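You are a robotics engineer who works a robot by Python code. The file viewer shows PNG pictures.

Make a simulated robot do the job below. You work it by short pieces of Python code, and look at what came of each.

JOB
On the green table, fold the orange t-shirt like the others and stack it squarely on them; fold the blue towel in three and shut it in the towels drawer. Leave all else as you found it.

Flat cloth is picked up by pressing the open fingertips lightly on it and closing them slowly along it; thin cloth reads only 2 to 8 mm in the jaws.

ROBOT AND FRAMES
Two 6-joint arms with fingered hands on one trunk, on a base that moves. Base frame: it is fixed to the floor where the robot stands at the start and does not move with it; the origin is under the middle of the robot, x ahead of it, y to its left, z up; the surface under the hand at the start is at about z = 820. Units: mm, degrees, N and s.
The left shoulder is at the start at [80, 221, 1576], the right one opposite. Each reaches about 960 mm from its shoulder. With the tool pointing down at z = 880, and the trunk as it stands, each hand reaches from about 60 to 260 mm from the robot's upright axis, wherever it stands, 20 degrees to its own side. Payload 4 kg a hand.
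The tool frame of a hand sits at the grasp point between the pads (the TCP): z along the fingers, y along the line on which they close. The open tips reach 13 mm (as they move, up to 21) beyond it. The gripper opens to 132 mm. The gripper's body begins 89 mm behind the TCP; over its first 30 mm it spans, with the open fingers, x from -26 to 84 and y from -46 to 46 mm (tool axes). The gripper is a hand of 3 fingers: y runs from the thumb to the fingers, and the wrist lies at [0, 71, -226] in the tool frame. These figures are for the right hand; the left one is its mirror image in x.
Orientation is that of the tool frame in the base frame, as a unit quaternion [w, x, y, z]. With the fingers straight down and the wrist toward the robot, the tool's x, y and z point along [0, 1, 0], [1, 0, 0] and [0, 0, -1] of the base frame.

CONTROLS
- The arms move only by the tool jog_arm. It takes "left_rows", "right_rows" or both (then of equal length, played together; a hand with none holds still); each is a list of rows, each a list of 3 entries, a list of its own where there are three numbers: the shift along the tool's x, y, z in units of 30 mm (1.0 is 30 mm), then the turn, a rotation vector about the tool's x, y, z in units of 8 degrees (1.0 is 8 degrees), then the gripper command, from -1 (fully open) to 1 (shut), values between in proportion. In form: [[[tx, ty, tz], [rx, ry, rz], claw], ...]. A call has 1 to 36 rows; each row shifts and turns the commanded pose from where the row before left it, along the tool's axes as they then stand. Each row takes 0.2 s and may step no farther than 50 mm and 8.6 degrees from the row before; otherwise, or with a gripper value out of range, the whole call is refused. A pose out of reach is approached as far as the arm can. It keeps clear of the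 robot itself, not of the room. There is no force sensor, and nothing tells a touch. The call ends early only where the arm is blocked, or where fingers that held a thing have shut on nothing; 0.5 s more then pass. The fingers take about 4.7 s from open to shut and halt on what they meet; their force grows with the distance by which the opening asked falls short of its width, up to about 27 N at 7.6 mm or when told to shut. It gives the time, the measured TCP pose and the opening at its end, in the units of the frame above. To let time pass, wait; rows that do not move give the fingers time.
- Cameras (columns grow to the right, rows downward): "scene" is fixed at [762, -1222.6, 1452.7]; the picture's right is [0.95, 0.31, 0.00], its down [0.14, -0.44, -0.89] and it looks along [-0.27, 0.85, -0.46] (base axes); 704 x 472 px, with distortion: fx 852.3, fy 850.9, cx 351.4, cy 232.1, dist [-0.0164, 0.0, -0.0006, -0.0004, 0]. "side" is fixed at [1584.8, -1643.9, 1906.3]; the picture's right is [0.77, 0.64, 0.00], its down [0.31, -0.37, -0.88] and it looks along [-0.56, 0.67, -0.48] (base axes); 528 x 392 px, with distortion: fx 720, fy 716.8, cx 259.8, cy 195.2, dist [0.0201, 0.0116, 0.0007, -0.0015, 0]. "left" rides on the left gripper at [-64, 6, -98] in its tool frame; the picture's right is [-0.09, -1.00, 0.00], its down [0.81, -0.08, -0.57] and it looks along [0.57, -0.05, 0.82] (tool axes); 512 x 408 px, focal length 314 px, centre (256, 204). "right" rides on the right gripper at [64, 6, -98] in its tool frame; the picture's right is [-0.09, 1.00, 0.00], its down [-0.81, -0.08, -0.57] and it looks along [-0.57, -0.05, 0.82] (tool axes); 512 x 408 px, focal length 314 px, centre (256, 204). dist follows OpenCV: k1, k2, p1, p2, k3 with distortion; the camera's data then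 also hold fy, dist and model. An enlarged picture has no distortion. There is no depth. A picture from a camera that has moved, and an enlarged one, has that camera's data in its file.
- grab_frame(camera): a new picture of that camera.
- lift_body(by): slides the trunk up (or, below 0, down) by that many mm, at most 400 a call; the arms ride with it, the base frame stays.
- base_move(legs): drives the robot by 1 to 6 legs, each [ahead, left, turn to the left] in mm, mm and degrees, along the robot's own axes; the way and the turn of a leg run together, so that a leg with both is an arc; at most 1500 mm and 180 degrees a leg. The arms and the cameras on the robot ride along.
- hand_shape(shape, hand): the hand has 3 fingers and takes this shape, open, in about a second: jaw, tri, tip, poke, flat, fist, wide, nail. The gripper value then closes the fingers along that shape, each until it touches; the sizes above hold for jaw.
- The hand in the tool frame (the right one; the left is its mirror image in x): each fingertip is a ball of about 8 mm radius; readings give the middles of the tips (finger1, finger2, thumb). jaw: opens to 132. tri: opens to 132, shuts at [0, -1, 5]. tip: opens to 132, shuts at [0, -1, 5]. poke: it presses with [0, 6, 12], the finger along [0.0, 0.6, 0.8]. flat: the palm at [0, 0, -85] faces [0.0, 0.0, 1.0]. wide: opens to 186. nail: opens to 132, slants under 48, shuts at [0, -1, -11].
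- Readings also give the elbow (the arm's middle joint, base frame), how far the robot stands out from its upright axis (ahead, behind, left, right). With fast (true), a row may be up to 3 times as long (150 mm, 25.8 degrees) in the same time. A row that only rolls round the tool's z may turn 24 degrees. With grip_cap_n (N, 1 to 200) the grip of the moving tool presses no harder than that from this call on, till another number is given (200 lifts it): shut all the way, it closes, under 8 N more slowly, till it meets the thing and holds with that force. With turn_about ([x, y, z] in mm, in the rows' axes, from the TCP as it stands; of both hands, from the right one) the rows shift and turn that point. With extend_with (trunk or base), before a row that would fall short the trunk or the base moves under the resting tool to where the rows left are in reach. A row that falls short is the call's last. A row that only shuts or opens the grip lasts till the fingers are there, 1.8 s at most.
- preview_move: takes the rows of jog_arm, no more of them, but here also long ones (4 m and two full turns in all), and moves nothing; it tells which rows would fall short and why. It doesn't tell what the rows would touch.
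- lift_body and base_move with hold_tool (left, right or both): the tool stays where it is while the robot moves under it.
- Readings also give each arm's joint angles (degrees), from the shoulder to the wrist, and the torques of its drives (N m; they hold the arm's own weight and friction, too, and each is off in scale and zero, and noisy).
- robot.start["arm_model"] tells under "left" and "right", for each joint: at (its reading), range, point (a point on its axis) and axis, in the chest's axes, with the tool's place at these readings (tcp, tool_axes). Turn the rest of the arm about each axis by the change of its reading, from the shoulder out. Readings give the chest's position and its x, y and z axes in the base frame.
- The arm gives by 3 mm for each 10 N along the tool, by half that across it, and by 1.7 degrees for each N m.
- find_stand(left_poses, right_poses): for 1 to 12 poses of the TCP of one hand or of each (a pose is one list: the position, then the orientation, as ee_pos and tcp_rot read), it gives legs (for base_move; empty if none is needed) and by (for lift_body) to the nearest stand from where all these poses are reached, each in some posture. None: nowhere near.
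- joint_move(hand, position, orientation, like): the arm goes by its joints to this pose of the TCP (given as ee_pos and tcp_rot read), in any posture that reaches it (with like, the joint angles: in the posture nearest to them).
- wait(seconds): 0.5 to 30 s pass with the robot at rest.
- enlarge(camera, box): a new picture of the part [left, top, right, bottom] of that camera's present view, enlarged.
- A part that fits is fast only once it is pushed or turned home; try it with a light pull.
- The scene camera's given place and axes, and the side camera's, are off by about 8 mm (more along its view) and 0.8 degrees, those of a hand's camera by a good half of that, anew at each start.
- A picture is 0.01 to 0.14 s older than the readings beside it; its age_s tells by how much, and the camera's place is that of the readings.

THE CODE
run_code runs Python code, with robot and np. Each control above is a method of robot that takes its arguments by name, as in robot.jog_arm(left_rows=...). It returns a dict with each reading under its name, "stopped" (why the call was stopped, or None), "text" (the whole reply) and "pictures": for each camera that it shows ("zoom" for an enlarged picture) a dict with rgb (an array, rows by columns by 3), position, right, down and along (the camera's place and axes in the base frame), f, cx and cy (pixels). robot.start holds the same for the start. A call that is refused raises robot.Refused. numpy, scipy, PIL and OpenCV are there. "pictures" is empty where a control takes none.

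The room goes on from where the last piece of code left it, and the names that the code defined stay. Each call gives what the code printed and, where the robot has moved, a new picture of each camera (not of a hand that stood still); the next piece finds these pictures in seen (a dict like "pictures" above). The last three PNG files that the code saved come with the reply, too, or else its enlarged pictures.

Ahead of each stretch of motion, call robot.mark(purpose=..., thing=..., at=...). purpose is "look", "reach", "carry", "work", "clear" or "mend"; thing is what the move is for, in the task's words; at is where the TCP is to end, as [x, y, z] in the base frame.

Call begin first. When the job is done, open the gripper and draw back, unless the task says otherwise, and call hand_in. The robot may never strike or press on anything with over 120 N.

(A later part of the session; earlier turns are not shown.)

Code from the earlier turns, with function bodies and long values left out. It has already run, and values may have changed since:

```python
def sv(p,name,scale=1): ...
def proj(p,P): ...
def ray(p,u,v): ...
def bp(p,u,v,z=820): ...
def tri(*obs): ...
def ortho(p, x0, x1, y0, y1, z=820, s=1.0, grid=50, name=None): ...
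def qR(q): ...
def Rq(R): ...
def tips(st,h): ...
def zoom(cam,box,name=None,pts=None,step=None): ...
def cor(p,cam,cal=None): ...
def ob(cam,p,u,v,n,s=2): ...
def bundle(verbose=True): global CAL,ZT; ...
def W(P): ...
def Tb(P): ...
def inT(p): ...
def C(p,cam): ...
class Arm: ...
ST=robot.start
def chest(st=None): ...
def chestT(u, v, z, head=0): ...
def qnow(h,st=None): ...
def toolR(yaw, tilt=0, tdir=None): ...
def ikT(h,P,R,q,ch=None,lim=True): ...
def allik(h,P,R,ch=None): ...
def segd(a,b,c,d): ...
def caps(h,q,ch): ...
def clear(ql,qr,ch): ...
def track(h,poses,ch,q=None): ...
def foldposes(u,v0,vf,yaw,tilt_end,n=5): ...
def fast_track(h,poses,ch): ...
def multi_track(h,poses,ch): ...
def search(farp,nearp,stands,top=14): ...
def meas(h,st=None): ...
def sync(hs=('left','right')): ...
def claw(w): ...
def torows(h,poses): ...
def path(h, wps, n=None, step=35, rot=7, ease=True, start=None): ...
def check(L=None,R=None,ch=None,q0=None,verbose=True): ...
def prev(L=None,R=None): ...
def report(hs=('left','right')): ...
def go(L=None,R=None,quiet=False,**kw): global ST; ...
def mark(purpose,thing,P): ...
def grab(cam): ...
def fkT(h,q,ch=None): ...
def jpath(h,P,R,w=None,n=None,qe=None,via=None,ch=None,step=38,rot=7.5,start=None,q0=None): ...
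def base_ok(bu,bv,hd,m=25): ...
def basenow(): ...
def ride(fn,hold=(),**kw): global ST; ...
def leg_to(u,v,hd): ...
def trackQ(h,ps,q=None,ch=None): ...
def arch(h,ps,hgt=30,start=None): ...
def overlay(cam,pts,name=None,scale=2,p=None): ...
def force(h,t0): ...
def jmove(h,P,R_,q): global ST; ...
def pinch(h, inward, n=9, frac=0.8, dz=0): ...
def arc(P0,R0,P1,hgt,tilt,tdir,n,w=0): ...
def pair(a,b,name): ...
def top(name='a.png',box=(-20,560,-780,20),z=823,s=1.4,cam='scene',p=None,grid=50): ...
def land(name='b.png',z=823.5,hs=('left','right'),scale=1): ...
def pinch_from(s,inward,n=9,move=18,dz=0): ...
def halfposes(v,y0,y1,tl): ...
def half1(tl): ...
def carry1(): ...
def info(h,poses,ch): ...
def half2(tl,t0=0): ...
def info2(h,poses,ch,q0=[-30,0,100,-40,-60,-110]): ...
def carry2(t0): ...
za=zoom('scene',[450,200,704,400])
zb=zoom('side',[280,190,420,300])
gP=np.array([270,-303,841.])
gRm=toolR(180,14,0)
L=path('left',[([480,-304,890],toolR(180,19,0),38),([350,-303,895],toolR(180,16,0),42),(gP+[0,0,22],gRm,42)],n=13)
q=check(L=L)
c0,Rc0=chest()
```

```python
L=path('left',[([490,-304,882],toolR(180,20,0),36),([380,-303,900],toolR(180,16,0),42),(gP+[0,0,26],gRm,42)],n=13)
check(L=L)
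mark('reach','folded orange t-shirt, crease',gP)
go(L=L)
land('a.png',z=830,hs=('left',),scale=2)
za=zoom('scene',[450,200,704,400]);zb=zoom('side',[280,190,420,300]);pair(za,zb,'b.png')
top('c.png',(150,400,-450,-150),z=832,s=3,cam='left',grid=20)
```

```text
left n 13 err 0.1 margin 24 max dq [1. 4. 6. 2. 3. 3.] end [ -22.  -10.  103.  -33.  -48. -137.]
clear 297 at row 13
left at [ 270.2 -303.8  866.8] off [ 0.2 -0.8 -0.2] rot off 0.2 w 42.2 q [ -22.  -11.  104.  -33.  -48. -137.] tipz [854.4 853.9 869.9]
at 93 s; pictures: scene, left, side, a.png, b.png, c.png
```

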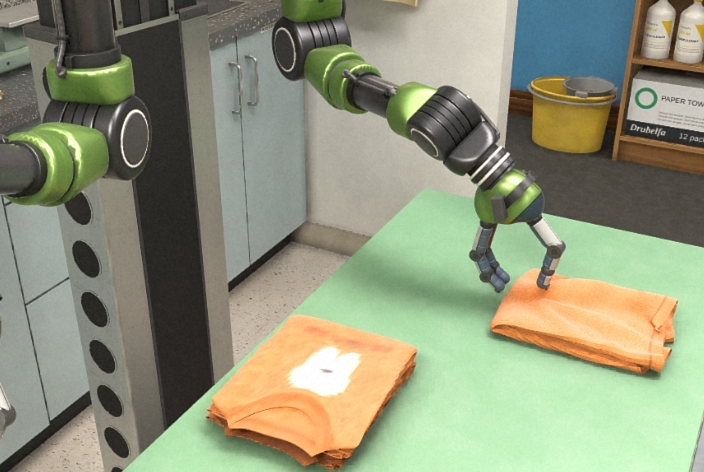

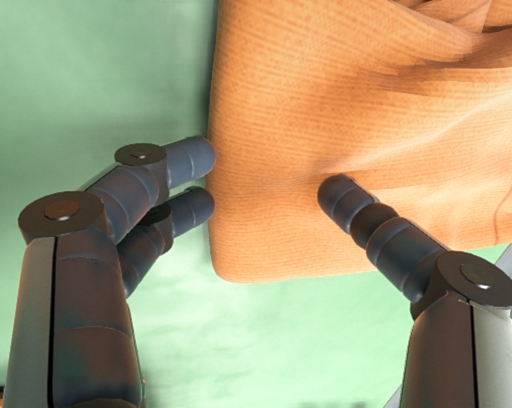

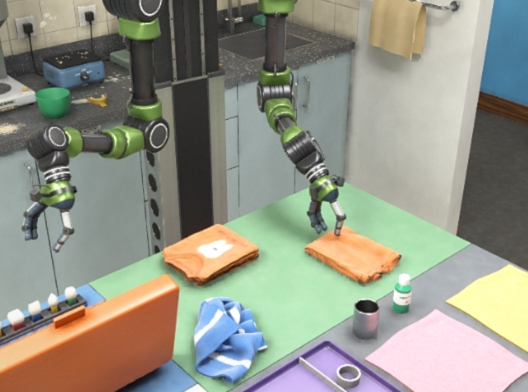

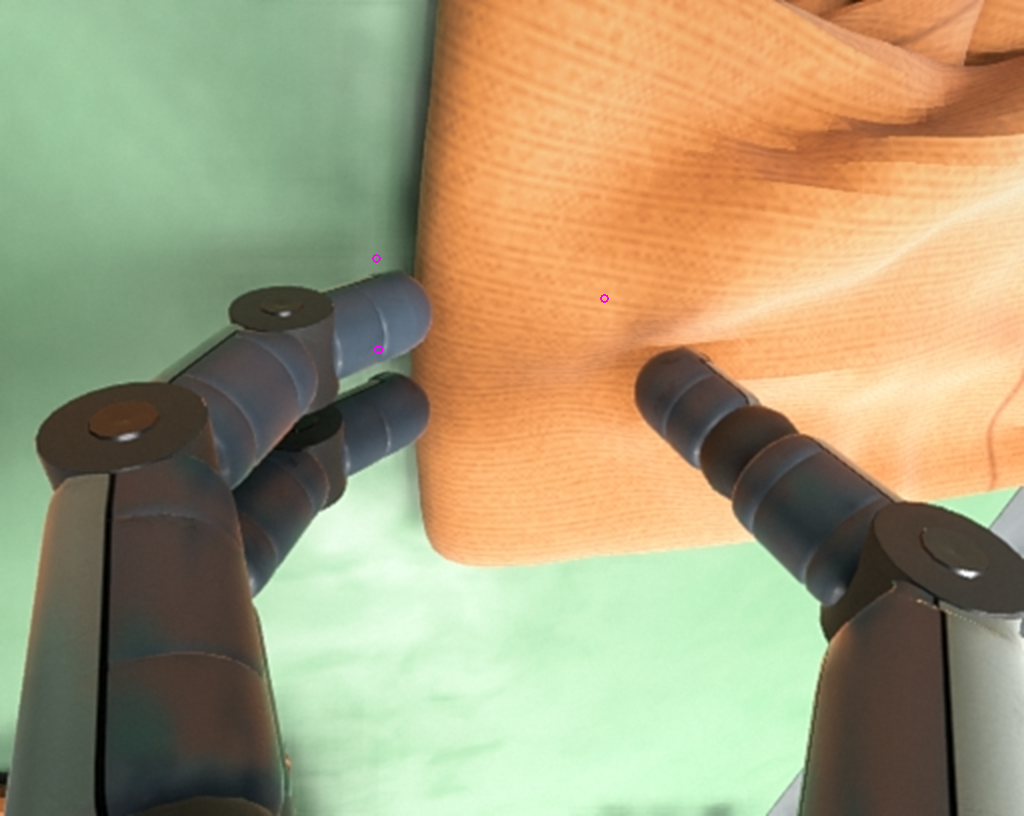

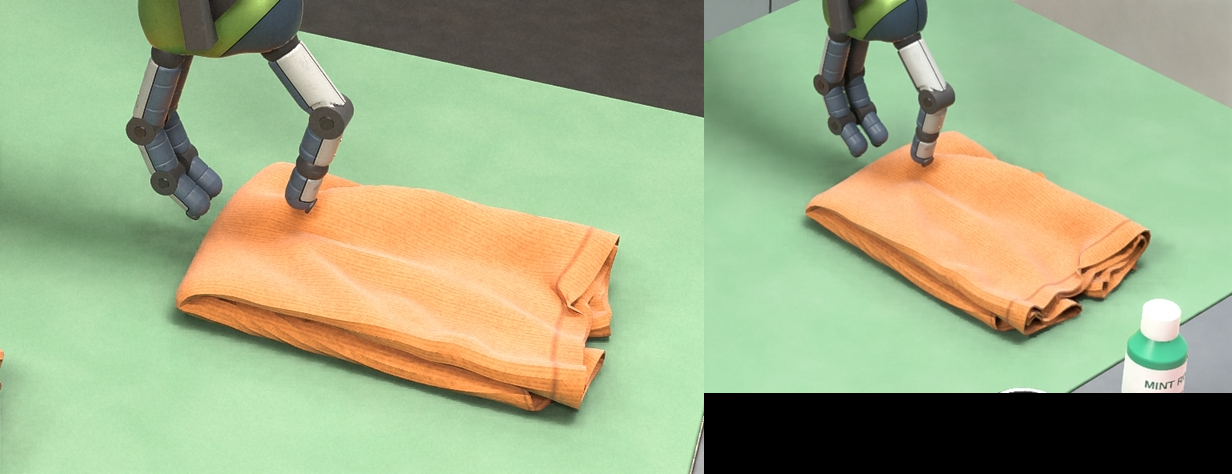

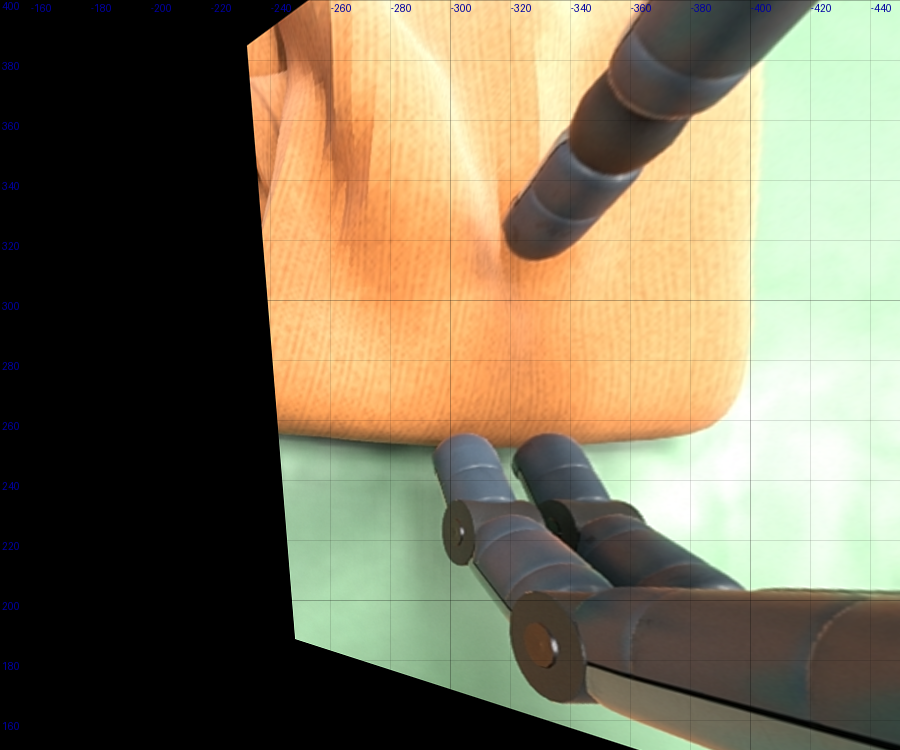

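```python
L=path('left',[([270,-304,842],None,None)],n=4)
L+=pinch_from(L[-1],[1,0,0],n=11,move=15,dz=-5)
check(L=L)
go(L=L);print(ST['left_fingertips'],ST['left_joint torques'])
za=zoom('scene',[450,200,704,400]);zb=zoom('side',[280,190,420,300]);pair(za,zb,'b.png')
```

```text
left n 15 err 0.1 margin 35 max dq [0. 1. 2. 1. 1. 1.] end [ -21.   -8.   95.  -35.  -43. -135.]
clear 297 at row 0
left at [ 283.4 -304.6  837.9] off [-1.6 -0.6  0.9] rot off 0.1 w 10.9 q [ -21.   -8.   96.  -35.  -44. -135.] tipz [831.7 832.8 838.9]
[[-12.3, 9.4, 4.1], [11.5, 8.8, 3.1], [-0.6, -6.6, 0.6]] [-0.97, 5.22, -0.68, 5.5, -0.41, 0.22, -0.11]
at 97 s; pictures: scene, left, side, b.png
```

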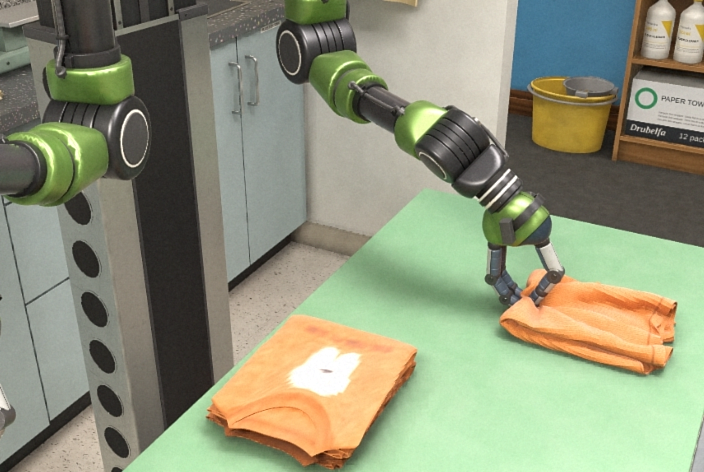

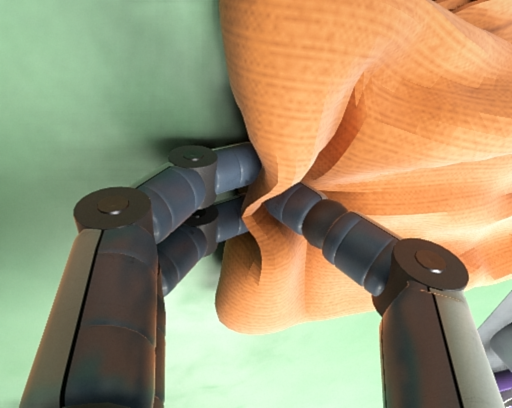

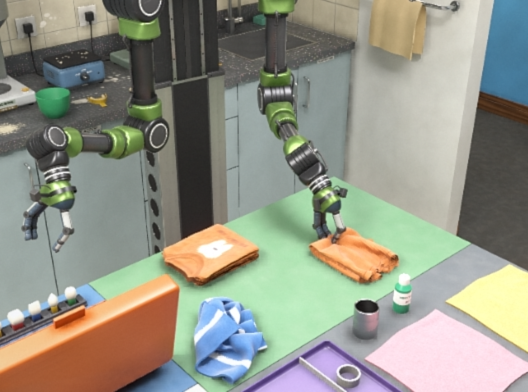

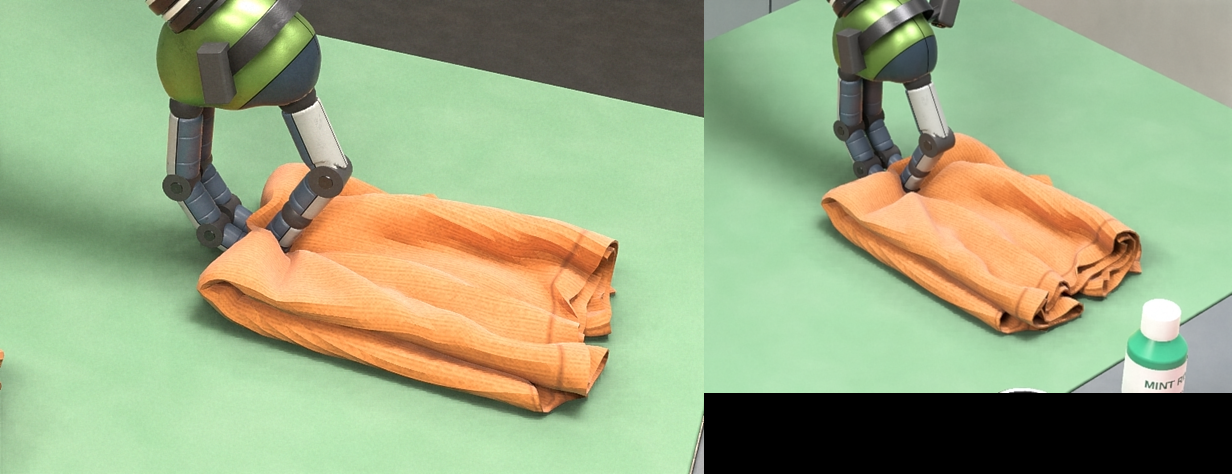

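```python
L=path('left',[([292,-304,890],toolR(180,10,0),0),([335,-304,965],toolR(180,2,0),0)],n=12)
check(L=L)
mark('carry','folded orange t-shirt, onto the stack',[128,-525,885])
ok=go(L=L)
if ok: ride(robot.lift_body,by=105)
za=zoom('scene',[420,60,704,400]);zb=zoom('side',[270,140,430,300]);pair(za,zb,'b.png')
```

```text
left n 12 err 0.1 margin 14 max dq [1. 2. 2. 2. 3. 3.] end [ -15.    7.  105.  -16.  -72. -158.]
clear 300 at row 0
left at [ 334.2 -305.   963.6] off [-0.8 -1.  -1.4] rot off 0.3 w 9.9 q [ -15.    6.  106.  -16.  -72. -158.] tipz [959.2 960.2 963.2]
base [-234.2 -355.4   -7.7] chest [174.9, -191.2, 1570.2]
left at [ 334.3 -305.  1068.5] off [0. 0. 0.] rot off 0.0 w 9.9 q [ -15.    6.  106.  -16.  -73. -158.] tipz [1064.1 1065.1 1068.1]
right at [ -29.7 -980.9 1075.4] off [0. 0. 0.] rot off 0.0 w 58.9 q [ 68.  -6. 118.  35. -92.  80.] tipz [1080.3 1070.1 1066.3]
at 102 s; pictures: scene, right, left, side, b.png
```

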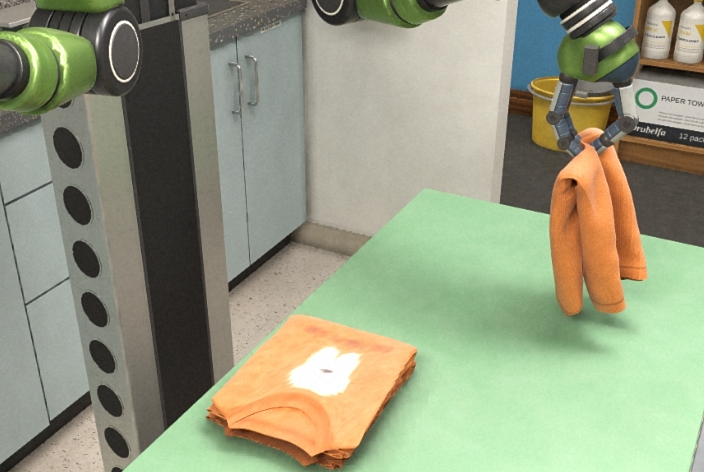

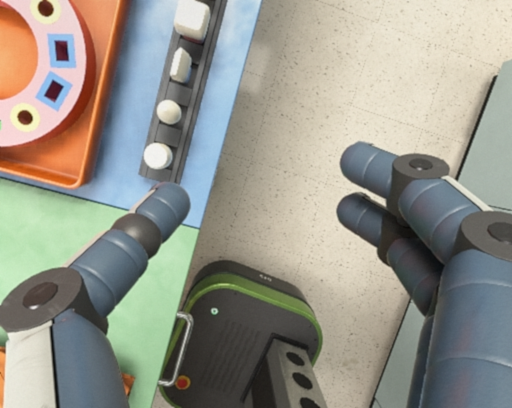

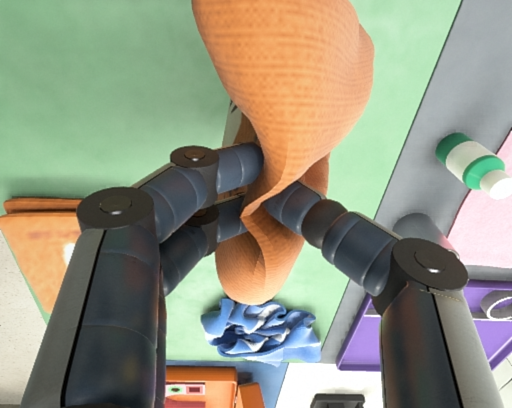

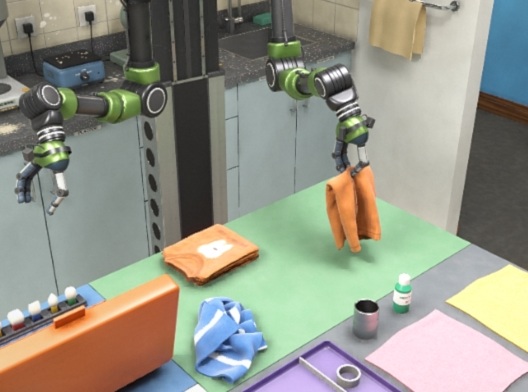

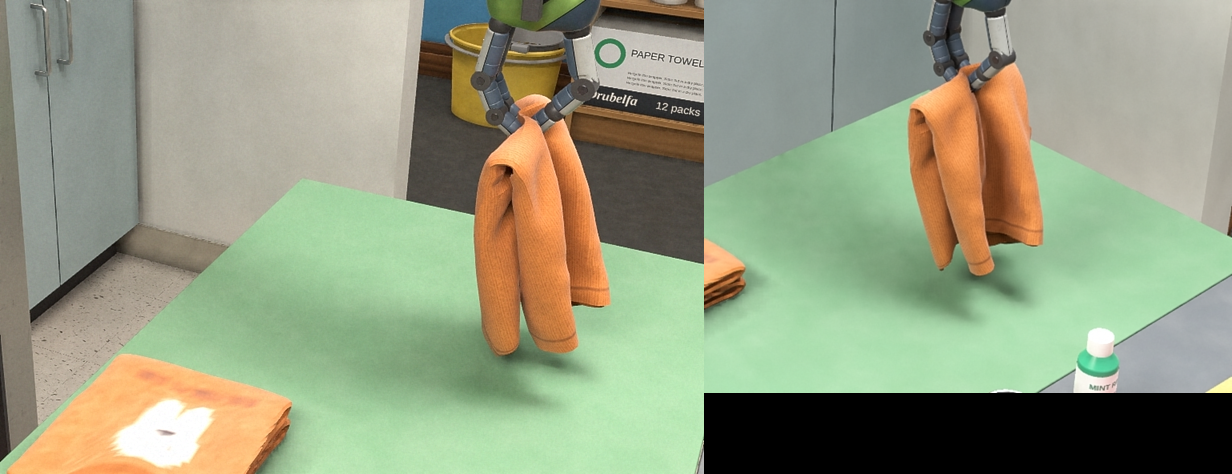

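```python
sc=C(za,'scene');sd=C(zb,'side')
print('hem near',tri((sc,565,351),(sd,983-704,274)))
print('hem far',tri((sc,610,304),(sd,1042-704,244)))
print('collar near',tri((sc,503,355),(sd,941-704,269)))
print('crease near',tri((sc,505,168),(sd,917-704,110)))
z1_=zoom('scene',[530,190,670,330]);z2_=zoom('side',[315,160,395,260]);pair(z1_,z2_,'a.png')
```

```text
hem near (array([ 400.77, -341.06,  874.89]), [0.5, 0.5])
hem far (array([ 424.87, -277.14,  896.8 ]), [0.7, 0.7])
collar near (array([ 348.41, -348.41,  858.73]), [0.2, 0.2])
crease near (array([ 336.22, -386.45, 1060.7 ]), [0.9, 0.9])
at 102 s; pictures: a.png
```

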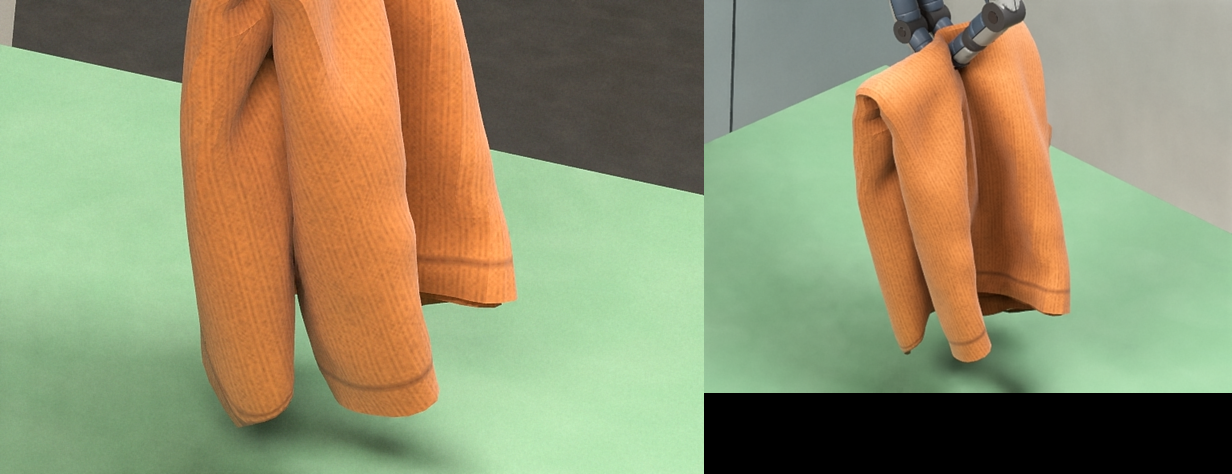

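```python
K=[([305,-370,1092],toolR(200,18),0),([200,-570,1100],toolR(248,48),0),([130,-735,1085],toolR(270,60),0)]
L=path('left',K,step=24,rot=5)
check(L=L);t=robot.preview_move(left_rows=torows('left',L[:36]))['text'];print(t)
assert 'every row' in t
go(L=L)
za=zoom('scene',[130,60,450,440]);zb=zoom('side',[130,130,290,300]);pair(za,zb,'b.png')
```

```text
left n 28 err 0.0 margin 6 max dq [2. 2. 2. 2. 4. 6.] end [-52.  19.  83.  10. -84. -30.]
clear 164 at row 28
every row is in reach
left fingertips at the last pose, as now bent (base frame): [[455.0, -633.0, 1092.0], [479.0, -636.0, 1092.0], [469.0, -624.0, 1080.0]]
left at [ 132.2 -735.9 1085.8] off [ 2.2 -0.9  0.8] rot off 0.2 w 9.0 q [-51.  18.  84.  10. -84. -30.] tipz [1092.1 1091.9 1080.9]
at 109 s; pictures: scene, left, side, b.png
```

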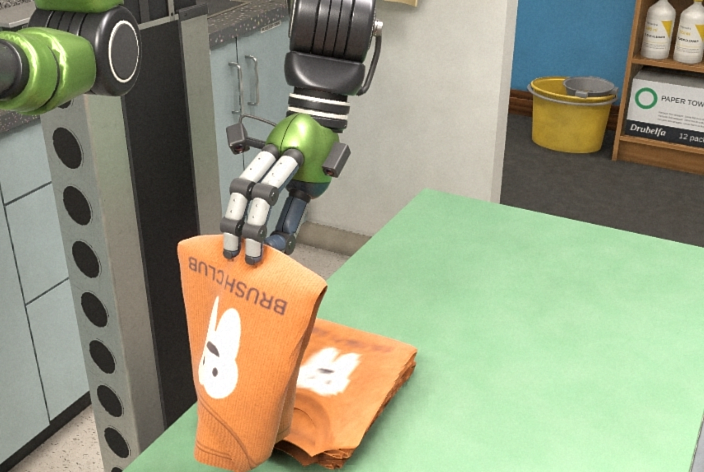

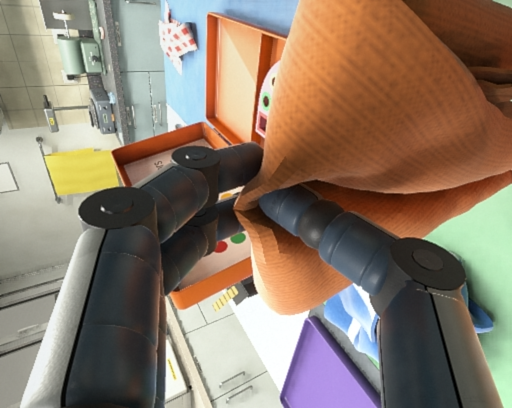

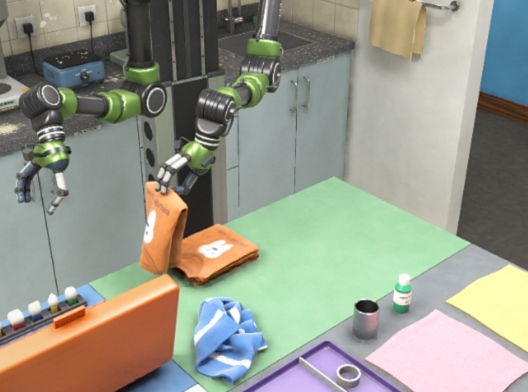

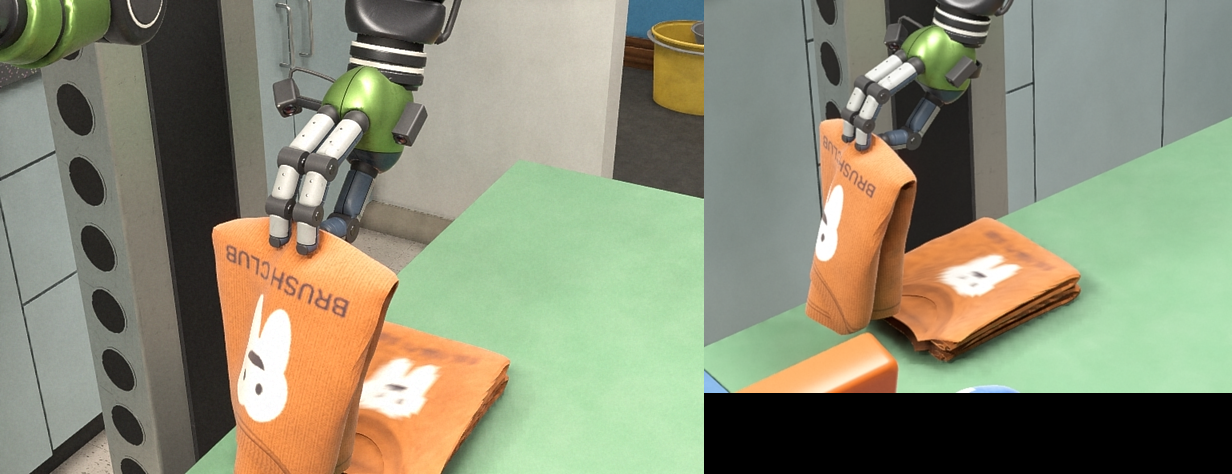

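```python
za=zoom('scene',[150,330,360,472]);zb=zoom('side',[125,215,215,290]);pair(za,zb,'a.png')
sv(seen['left'],'b.png',2)
```

```text
at 111 s; pictures: a.png, b.png
```

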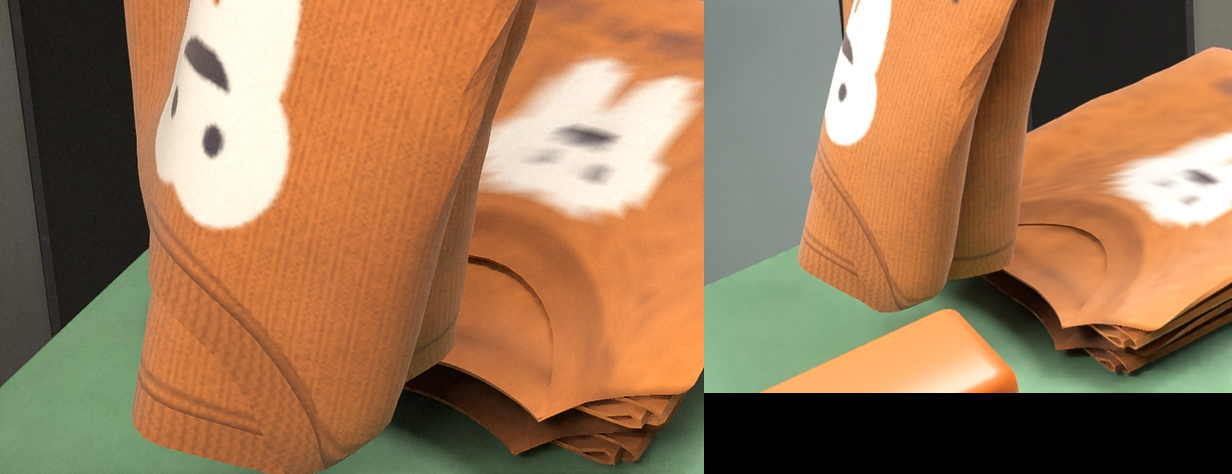

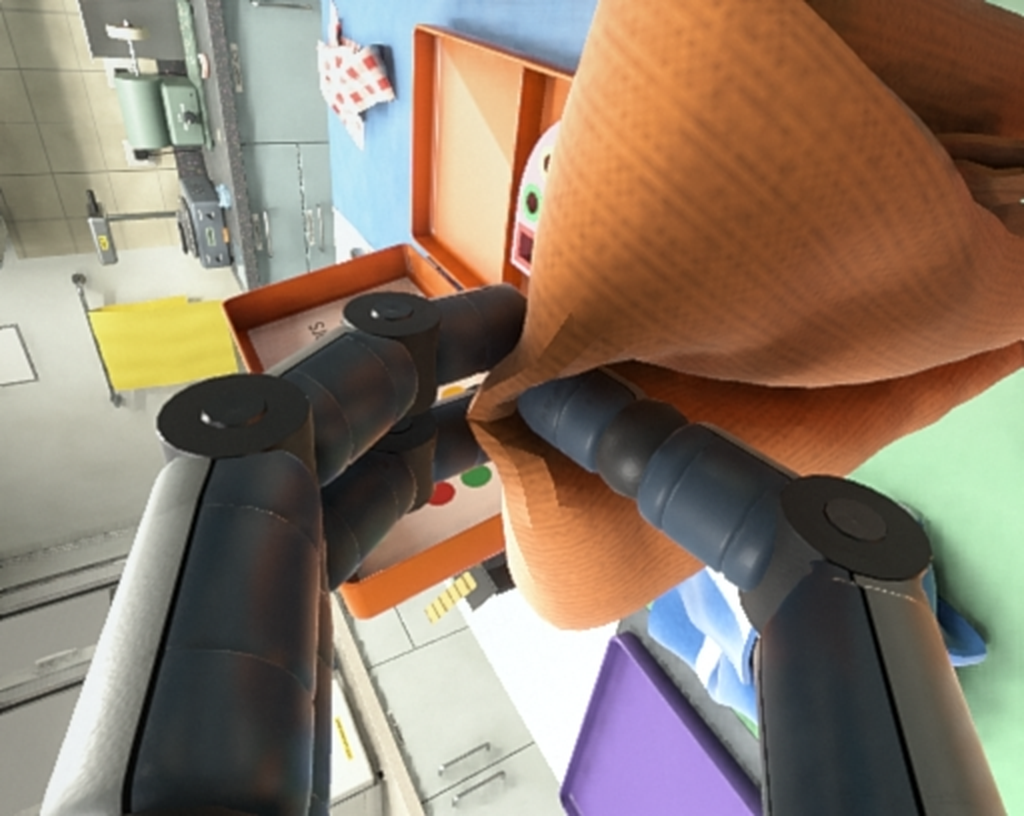

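```python
sc=C(za,'scene');sd=C(zb,'side')
print('collar mid',tri((sc,140,435),(sd,800-704,265)))
print('collar far',tri((sc,325,471),(sd,895-704,310)))
print('hem far',tri((sc,447,355),(sd,1012-704,270)))
rc=C(grab('right'),'right');print('case',bp(rc,80,186,850),bp(rc,0,170,850),'rack',bp(rc,157,157,885),bp(rc,160,182,830))
c0,Rc0=chest()
for bv,z in((-480,1570),(-480,1500),(-480,1450),(-520,1500),(-520,1460)):
    ch=chestT(-240,bv,z,-8);print(bv,z,base_ok(-240,bv,-8))
    for P,tl in(([130,-760,1040],60),([130,-820,980],45),([130,-865,900],35),([130,-865,900],50),([130,-760,925],50),([130,-620,920],50),([130,-525,880],45)):
        q,e=ikT('left',P,toolR(270,tl),qnow('left'),ch);print('   ',P,tl,q.round(),round(e),round(clear(q,qnow('right'),ch)))
```

```text
collar mid (array([ 105.35, -811.44,  892.48]), [0.2, 0.2])
collar far (array([ 154.79, -791.91,  883.88]), [0.2, 0.2])
hem far (array([ 154.46, -725.54,  875.36]), [0.7, 0.7])
case [ 127.55 -920.04  850.  ] [ 206.38 -915.14  850.  ] rack [  51.04 -973.82  885.  ] [  52.59 -943.69  830.  ]
-480 1570 True
    [130, -760, 1040] 60 [-43.   6.  92.  12. -83. -38.] 0 201
    [130, -820, 980] 45 [-51.  21.  67.   3. -84. -31.] 0 166
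    [130, -865, 900] 35 [-55.  42.  24.  -2. -68. -26.] 50 141
    [130, -865, 900] 50 [-53.  35.  28.   6. -55. -32.] 0 157
    [130, -760, 925] 50 [-46.  12.  69.   6. -74. -37.] 0 198
    [130, -620, 920] 50 [-32.  -5.  88.   8. -78. -51.] 0 265
    [130, -525, 880] 45 [-21. -10.  88.   4. -76. -62.] 0 304
-480 1500 True
    [130, -760, 1040] 60 [-43.   8. 102.  12. -94. -36.] 0 184
    [130, -820, 980] 45 [-51.  21.  79.   3. -96. -30.] 0 166
    [130, -865, 900] 35 [-55.  37.  42.  -2. -84. -26.] 0 141
    [130, -865, 900] 50 [-53.  27.  55.   5. -74. -30.] 0 158
    [130, -760, 925] 50 [-46.  10.  84.   6. -86. -36.] 0 195
    [130, -620, 920] 50 [-32.  -6. 101.   8. -89. -49.] 0 253
    [130, -525, 880] 45 [-21. -12. 102.   4. -88. -61.] 0 301
-480 1450 True
    [130, -760, 1040] 60 [ -43.   10.  108.   13. -102.  -34.] 0 183
    [130, -820, 980] 45 [ -51.   22.   86.    3. -104.  -30.] 0 166
    [130, -865, 900] 35 [-55.  35.  55.  -2. -94. -27.] 0 141
    [130, -865, 900] 50 [-53.  25.  66.   5. -83. -30.] 0 158
    [130, -760, 925] 50 [-46.  10.  92.   6. -94. -35.] 0 194
    [130, -620, 920] 50 [-32.  -5. 109.   8. -97. -48.] 0 236
    [130, -525, 880] 45 [-21. -12. 111.   4. -96. -61.] 0 297
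-520 1500 False
    [130, -760, 1040] 60 [-40.   3. 108.  13. -96. -39.] 0 191
    [130, -820, 980] 45 [-49.  16.  87.   3. -99. -33.] 0 181
    [130, -865, 900] 35 [-53.  28.  57.  -2. -90. -28.] 0 153
    [130, -865, 900] 50 [-50.  20.  66.   5. -78. -32.] 0 170
    [130, -760, 925] 50 [-43.   5.  90.   6. -88. -39.] 0 213
    [130, -620, 920] 50 [-27.  -9. 105.   8. -90. -55.] 0 273
    [130, -525, 880] 45 [-14. -15. 105.   5. -88. -68.] 0 316
-520 1460 False
    [130, -760, 1040] 60 [ -40.    5.  112.   14. -102.  -38.] 0 189
    [130, -820, 980] 45 [ -49.   17.   93.    3. -105.  -32.] 0 181
    [130, -865, 900] 35 [-53.  28.  65.  -2. -97. -29.] 0 153
    [130, -865, 900] 50 [-50.  19.  74.   5. -85. -32.] 0 171
    [130, -760, 925] 50 [-43.   5.  96.   6. -94. -38.] 0 202
    [130, -620, 920] 50 [-27.  -9. 111.   8. -96. -54.] 0 260
    [130, -525, 880] 45 [-14. -15. 112.   5. -95. -68.] 0 316
at 111 s; pictures: none, as the robot has not moved
```

```python
ride(robot.base_move,hold=('left',),legs=[leg_to(-242,-478,-8)],hold_tool='left')
ride(robot.lift_body,hold=('left',),by=-65,hold_tool='left')
sync(['left'])
L=path('left',[([134,-670,1082],toolR(270,52),0),([134,-690,1045],toolR(270,48),0),([134,-780,985],toolR(270,42),0),([134,-850,915],toolR(270,36),0)],step=16,rot=4)
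check(L=L);t=robot.preview_move(left_rows=torows('left',L[:36]))['text'];print(t)
assert 'every row' in t
mark('work','folded orange t-shirt, let it open flat beside the stack',[134,-850,915])
go(L=L)
za=zoom('scene',[100,250,430,472]);zb=zoom('side',[110,190,270,320]);pair(za,zb,'b.png')
```

```text
base [-239.8 -476.5   -8.2] chest [145.6, -310.1, 1570.2]
left at [ 132.  -735.3 1086.2] off [ 2.  -0.3  1.2] rot off 0.2 w 9.0 q [-41.   4. 103.  13. -91. -38.] tipz [1092.5 1092.3 1081.3]
right at [  -41.1 -1103.7  1076.2] off [0. 0. 0.] rot off 0.0 w 58.9 q [ 68.  -6. 118.  35. -92.  80.] tipz [1081.1 1070.8 1067.1]
base [-239.8 -476.5   -8.2] chest [145.5, -310.8, 1505.7]
left at [ 132.1 -735.4 1086.6] off [ 2.1 -0.4  1.6] rot off 0.2 w 9.0 q [ -41.    6.  111.   13. -102.  -36.] tipz [1092.9 1092.7 1081.7]
right at [  -41.  -1104.4  1011.4] off [0. 0. 0.] rot off 0.0 w 58.9 q [ 68.  -6. 118.  35. -92.  80.] tipz [1016.3 1006.  1002.3]
left n 23 err 0.2 margin 3 max dq [2. 3. 6. 1. 3. 1.] end [-54.  33.  51.  -2. -88. -28.]
clear 148 at row 23
every row is in reach
left fingertips at the last pose, as now bent (base frame): [[438.0, -748.0, 917.0], [461.0, -752.0, 917.0], [452.0, -736.0, 912.0]]
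left at [ 133.4 -849.9  915.1] off [-0.6  0.1  0.1] rot off 0.3 w 9.0 q [-54.  32.  53.  -2. -88. -28.] tipz [917.5 917.3 911.9]
at 121 s; pictures: scene, right, left, side, b.png
```

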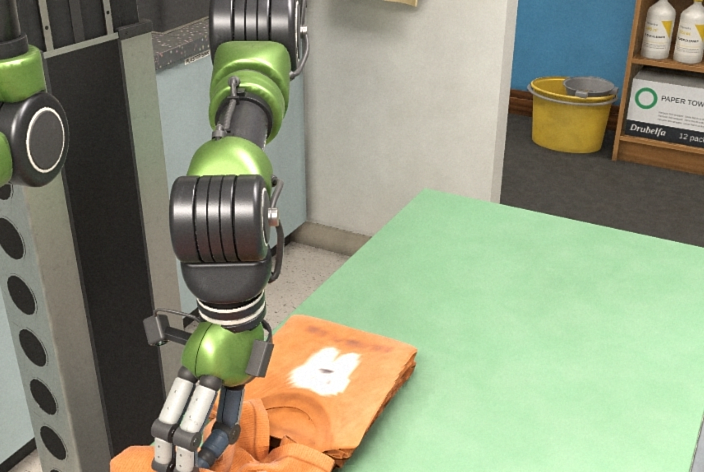

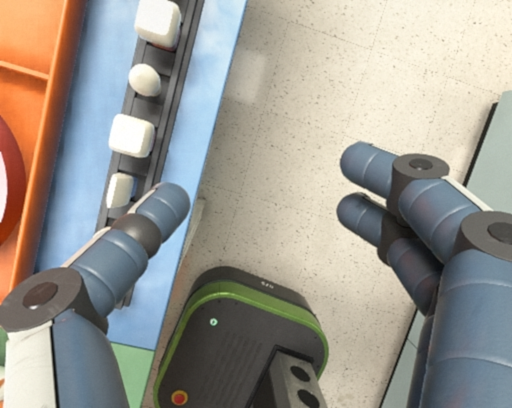

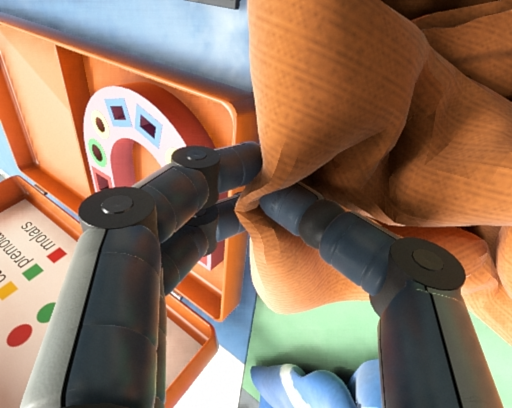

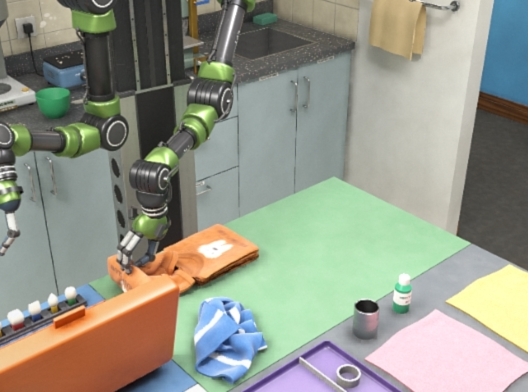

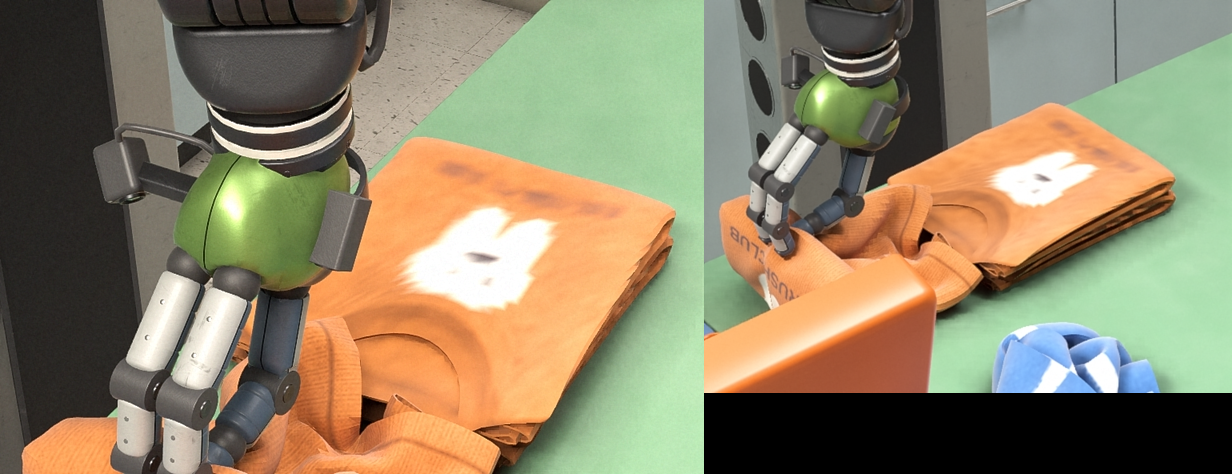

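```python
za=zoom('scene',[190,380,350,472]);zb=zoom('side',[100,235,205,305]);pair(za,zb,'a.png')
sv(seen['left'],'b.png',2)
sc=C(za,'scene');sd=C(zb,'side')
```

```text
at 121 s; pictures: a.png, b.png
```

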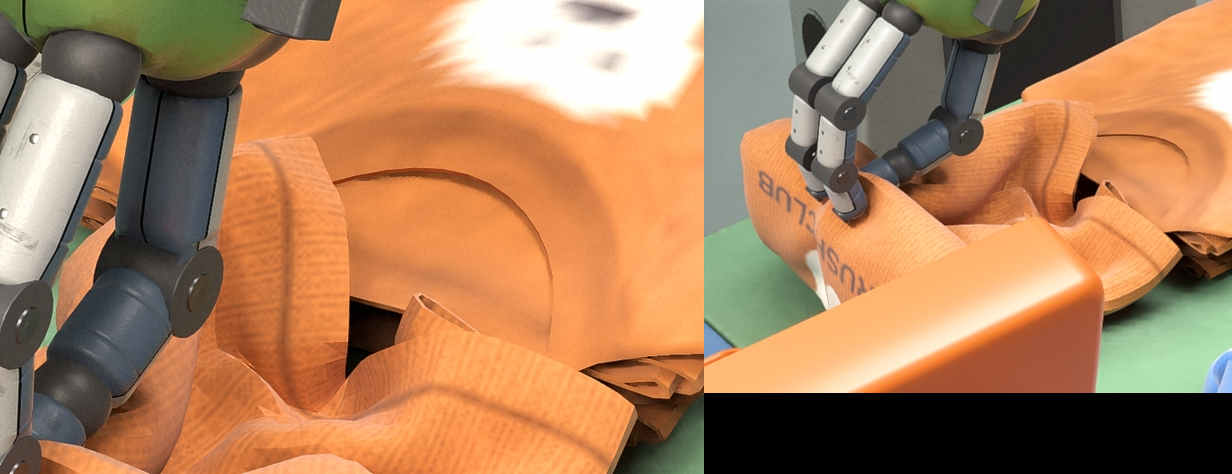

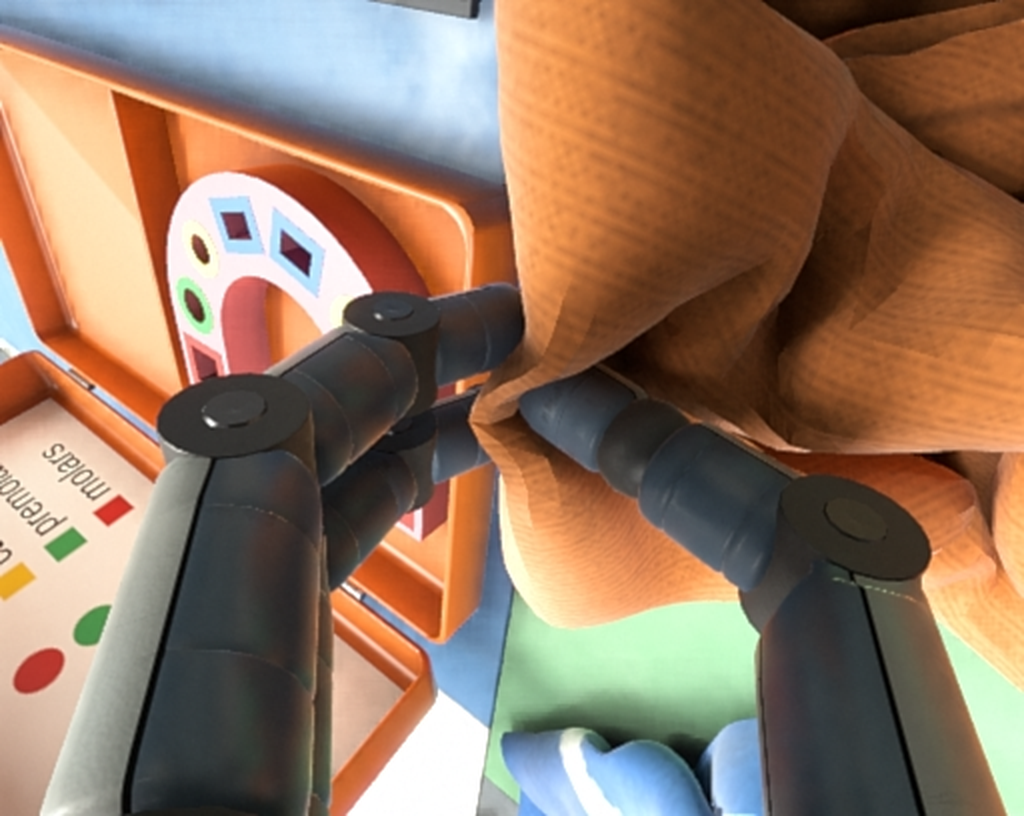

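```python
print('near',tri((sc,308,136),(sd,1090-704,102)))
print('far',tri((sc,637,408),(sd,1180-704,250)))
print('valley',tri((sc,345,380),(sd,1075-704,215)))
print('flap tip',tri((sc,418,293),(sd,1107-704,181)))
```

```text
near (array([ 107.71, -696.37,  885.01]), [0.6, 0.6])
far (array([ 207.67, -715.64,  857.  ]), [0.3, 0.3])
valley (array([ 136.45, -728.64,  846.01]), [0.3, 0.3])
flap tip (array([ 150.82, -717.63,  869.39]), [0.1, 0.1])
at 121 s; pictures: none, as the robot has not moved
```

```python
L=path('left',[([132,-878,930],toolR(270,32),0)],n=6)
check(L=L);go(L=L)
za=zoom('scene',[150,370,350,472]);zb=zoom('side',[90,230,205,310]);pair(za,zb,'a.png')
```

```text
left n 6 err 0.2 margin 15 max dq [0. 2. 3. 0. 1. 0.] end [-56.  42.  39.  -3. -88. -25.]
clear 135 at row 6
left at [ 131.6 -878.6  929.4] off [-0.4 -0.6 -0.6] rot off 0.3 w 9.0 q [-56.  41.  41.  -4. -89. -25.] tipz [931.  930.9 926.6]
at 123 s; pictures: scene, left, side, a.png
```

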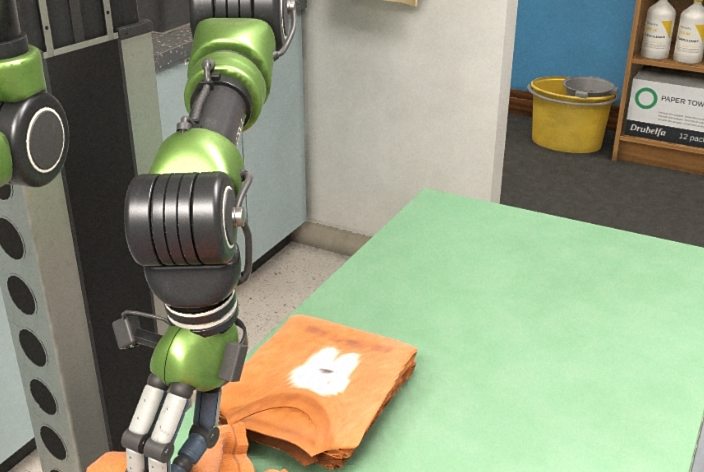

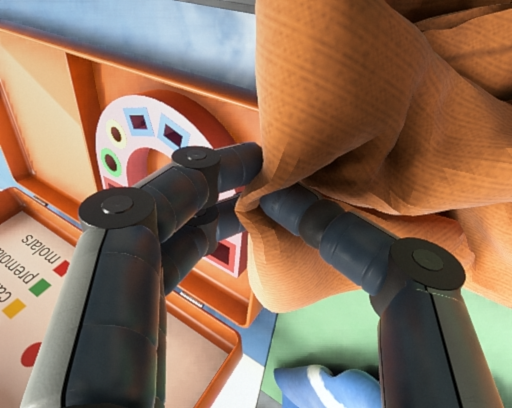

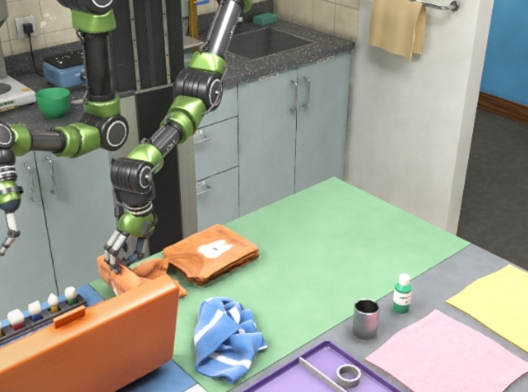

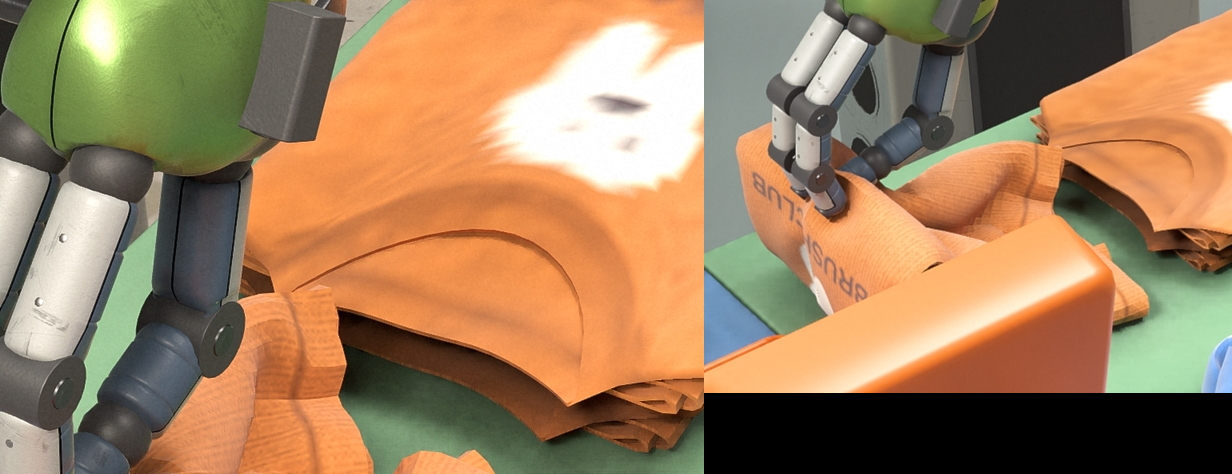

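```python
L=path('left',[([131,-820,918],toolR(270,42),0),([130,-740,918],toolR(270,52),0),([130,-660,920],toolR(270,55),0)],step=14,rot=4)
check(L=L)
mark('carry','folded orange t-shirt, onto the stack',[128,-520,885])
go(L=L)
za=zoom('scene',[120,290,400,472]);zb=zoom('side',[110,210,250,315]);pair(za,zb,'a.png')
```

```text
left n 19 err 0.1 margin 18 max dq [1. 4. 6. 1. 1. 1.] end [-35.  -3.  96.  11. -82. -47.]
clear 134 at row 0
left at [ 129.7 -661.1  919.4] off [-0.3 -1.1 -0.6] rot off 0.1 w 8.6 q [-36.  -4.  96.  11. -82. -47.] tipz [924.9 924.5 915.2]
at 127 s; pictures: scene, left, side, a.png
```

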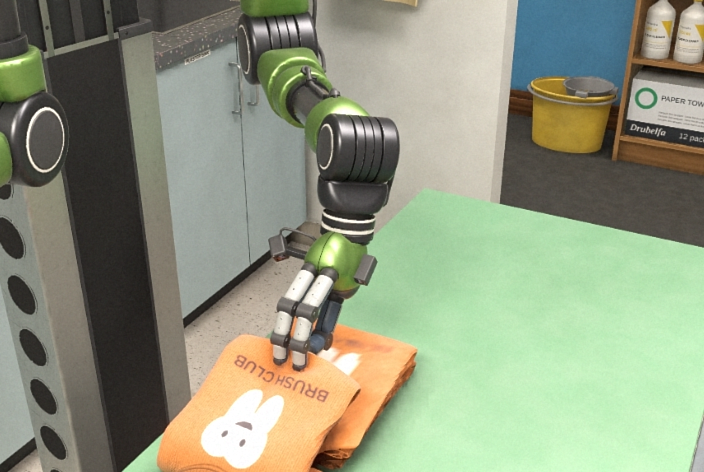

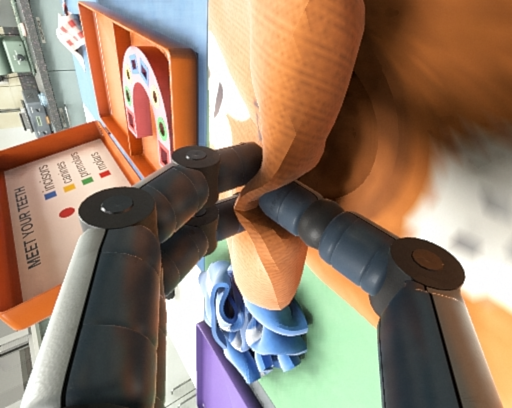

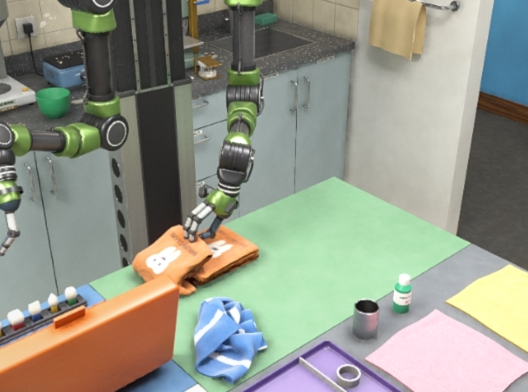

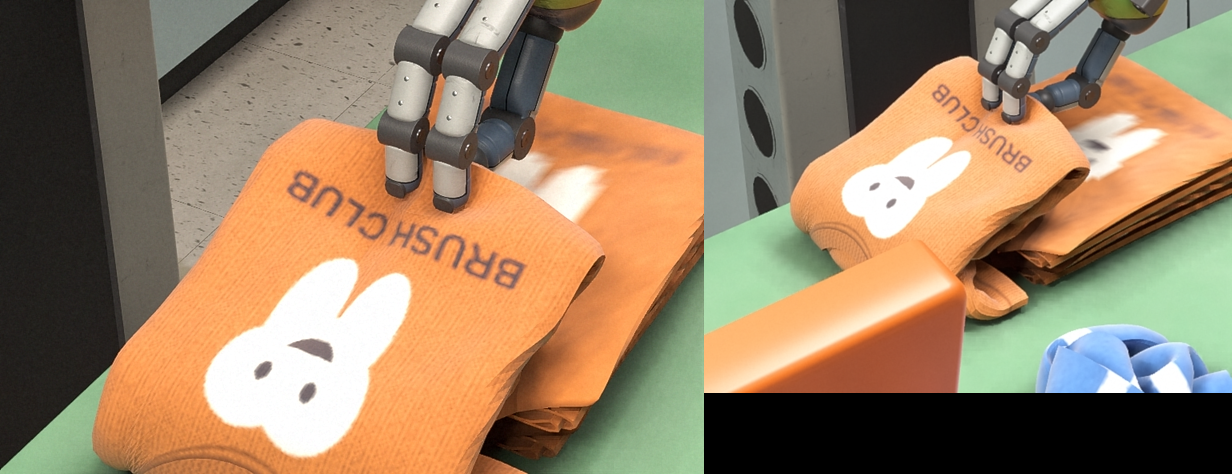

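```python
L=path('left',[([129,-610,910],toolR(270,57),0),([128,-560,897],toolR(270,60),0)],step=11,rot=4)
check(L=L);go(L=L)
za=zoom('scene',[150,290,430,472]);zb=zoom('side',[120,205,270,315]);pair(za,zb,'a.png')
top('b.png',(-20,300,-860,-440),z=865,s=2.5,grid=20)
```

```text
left n 12 err 0.2 margin 33 max dq [2. 1. 1. 1. 1. 2.] end [-19. -13.  99.  18. -77. -66.]
clear 241 at row 0
left at [ 126.8 -560.5  896.5] off [-1.2 -0.5 -0.5] rot off 0.3 w 8.6 q [-19. -13. 100.  18. -78. -66.] tipz [902.8 902.3 892.1]
at 133 s; pictures: scene, left, side, a.png, b.png
```

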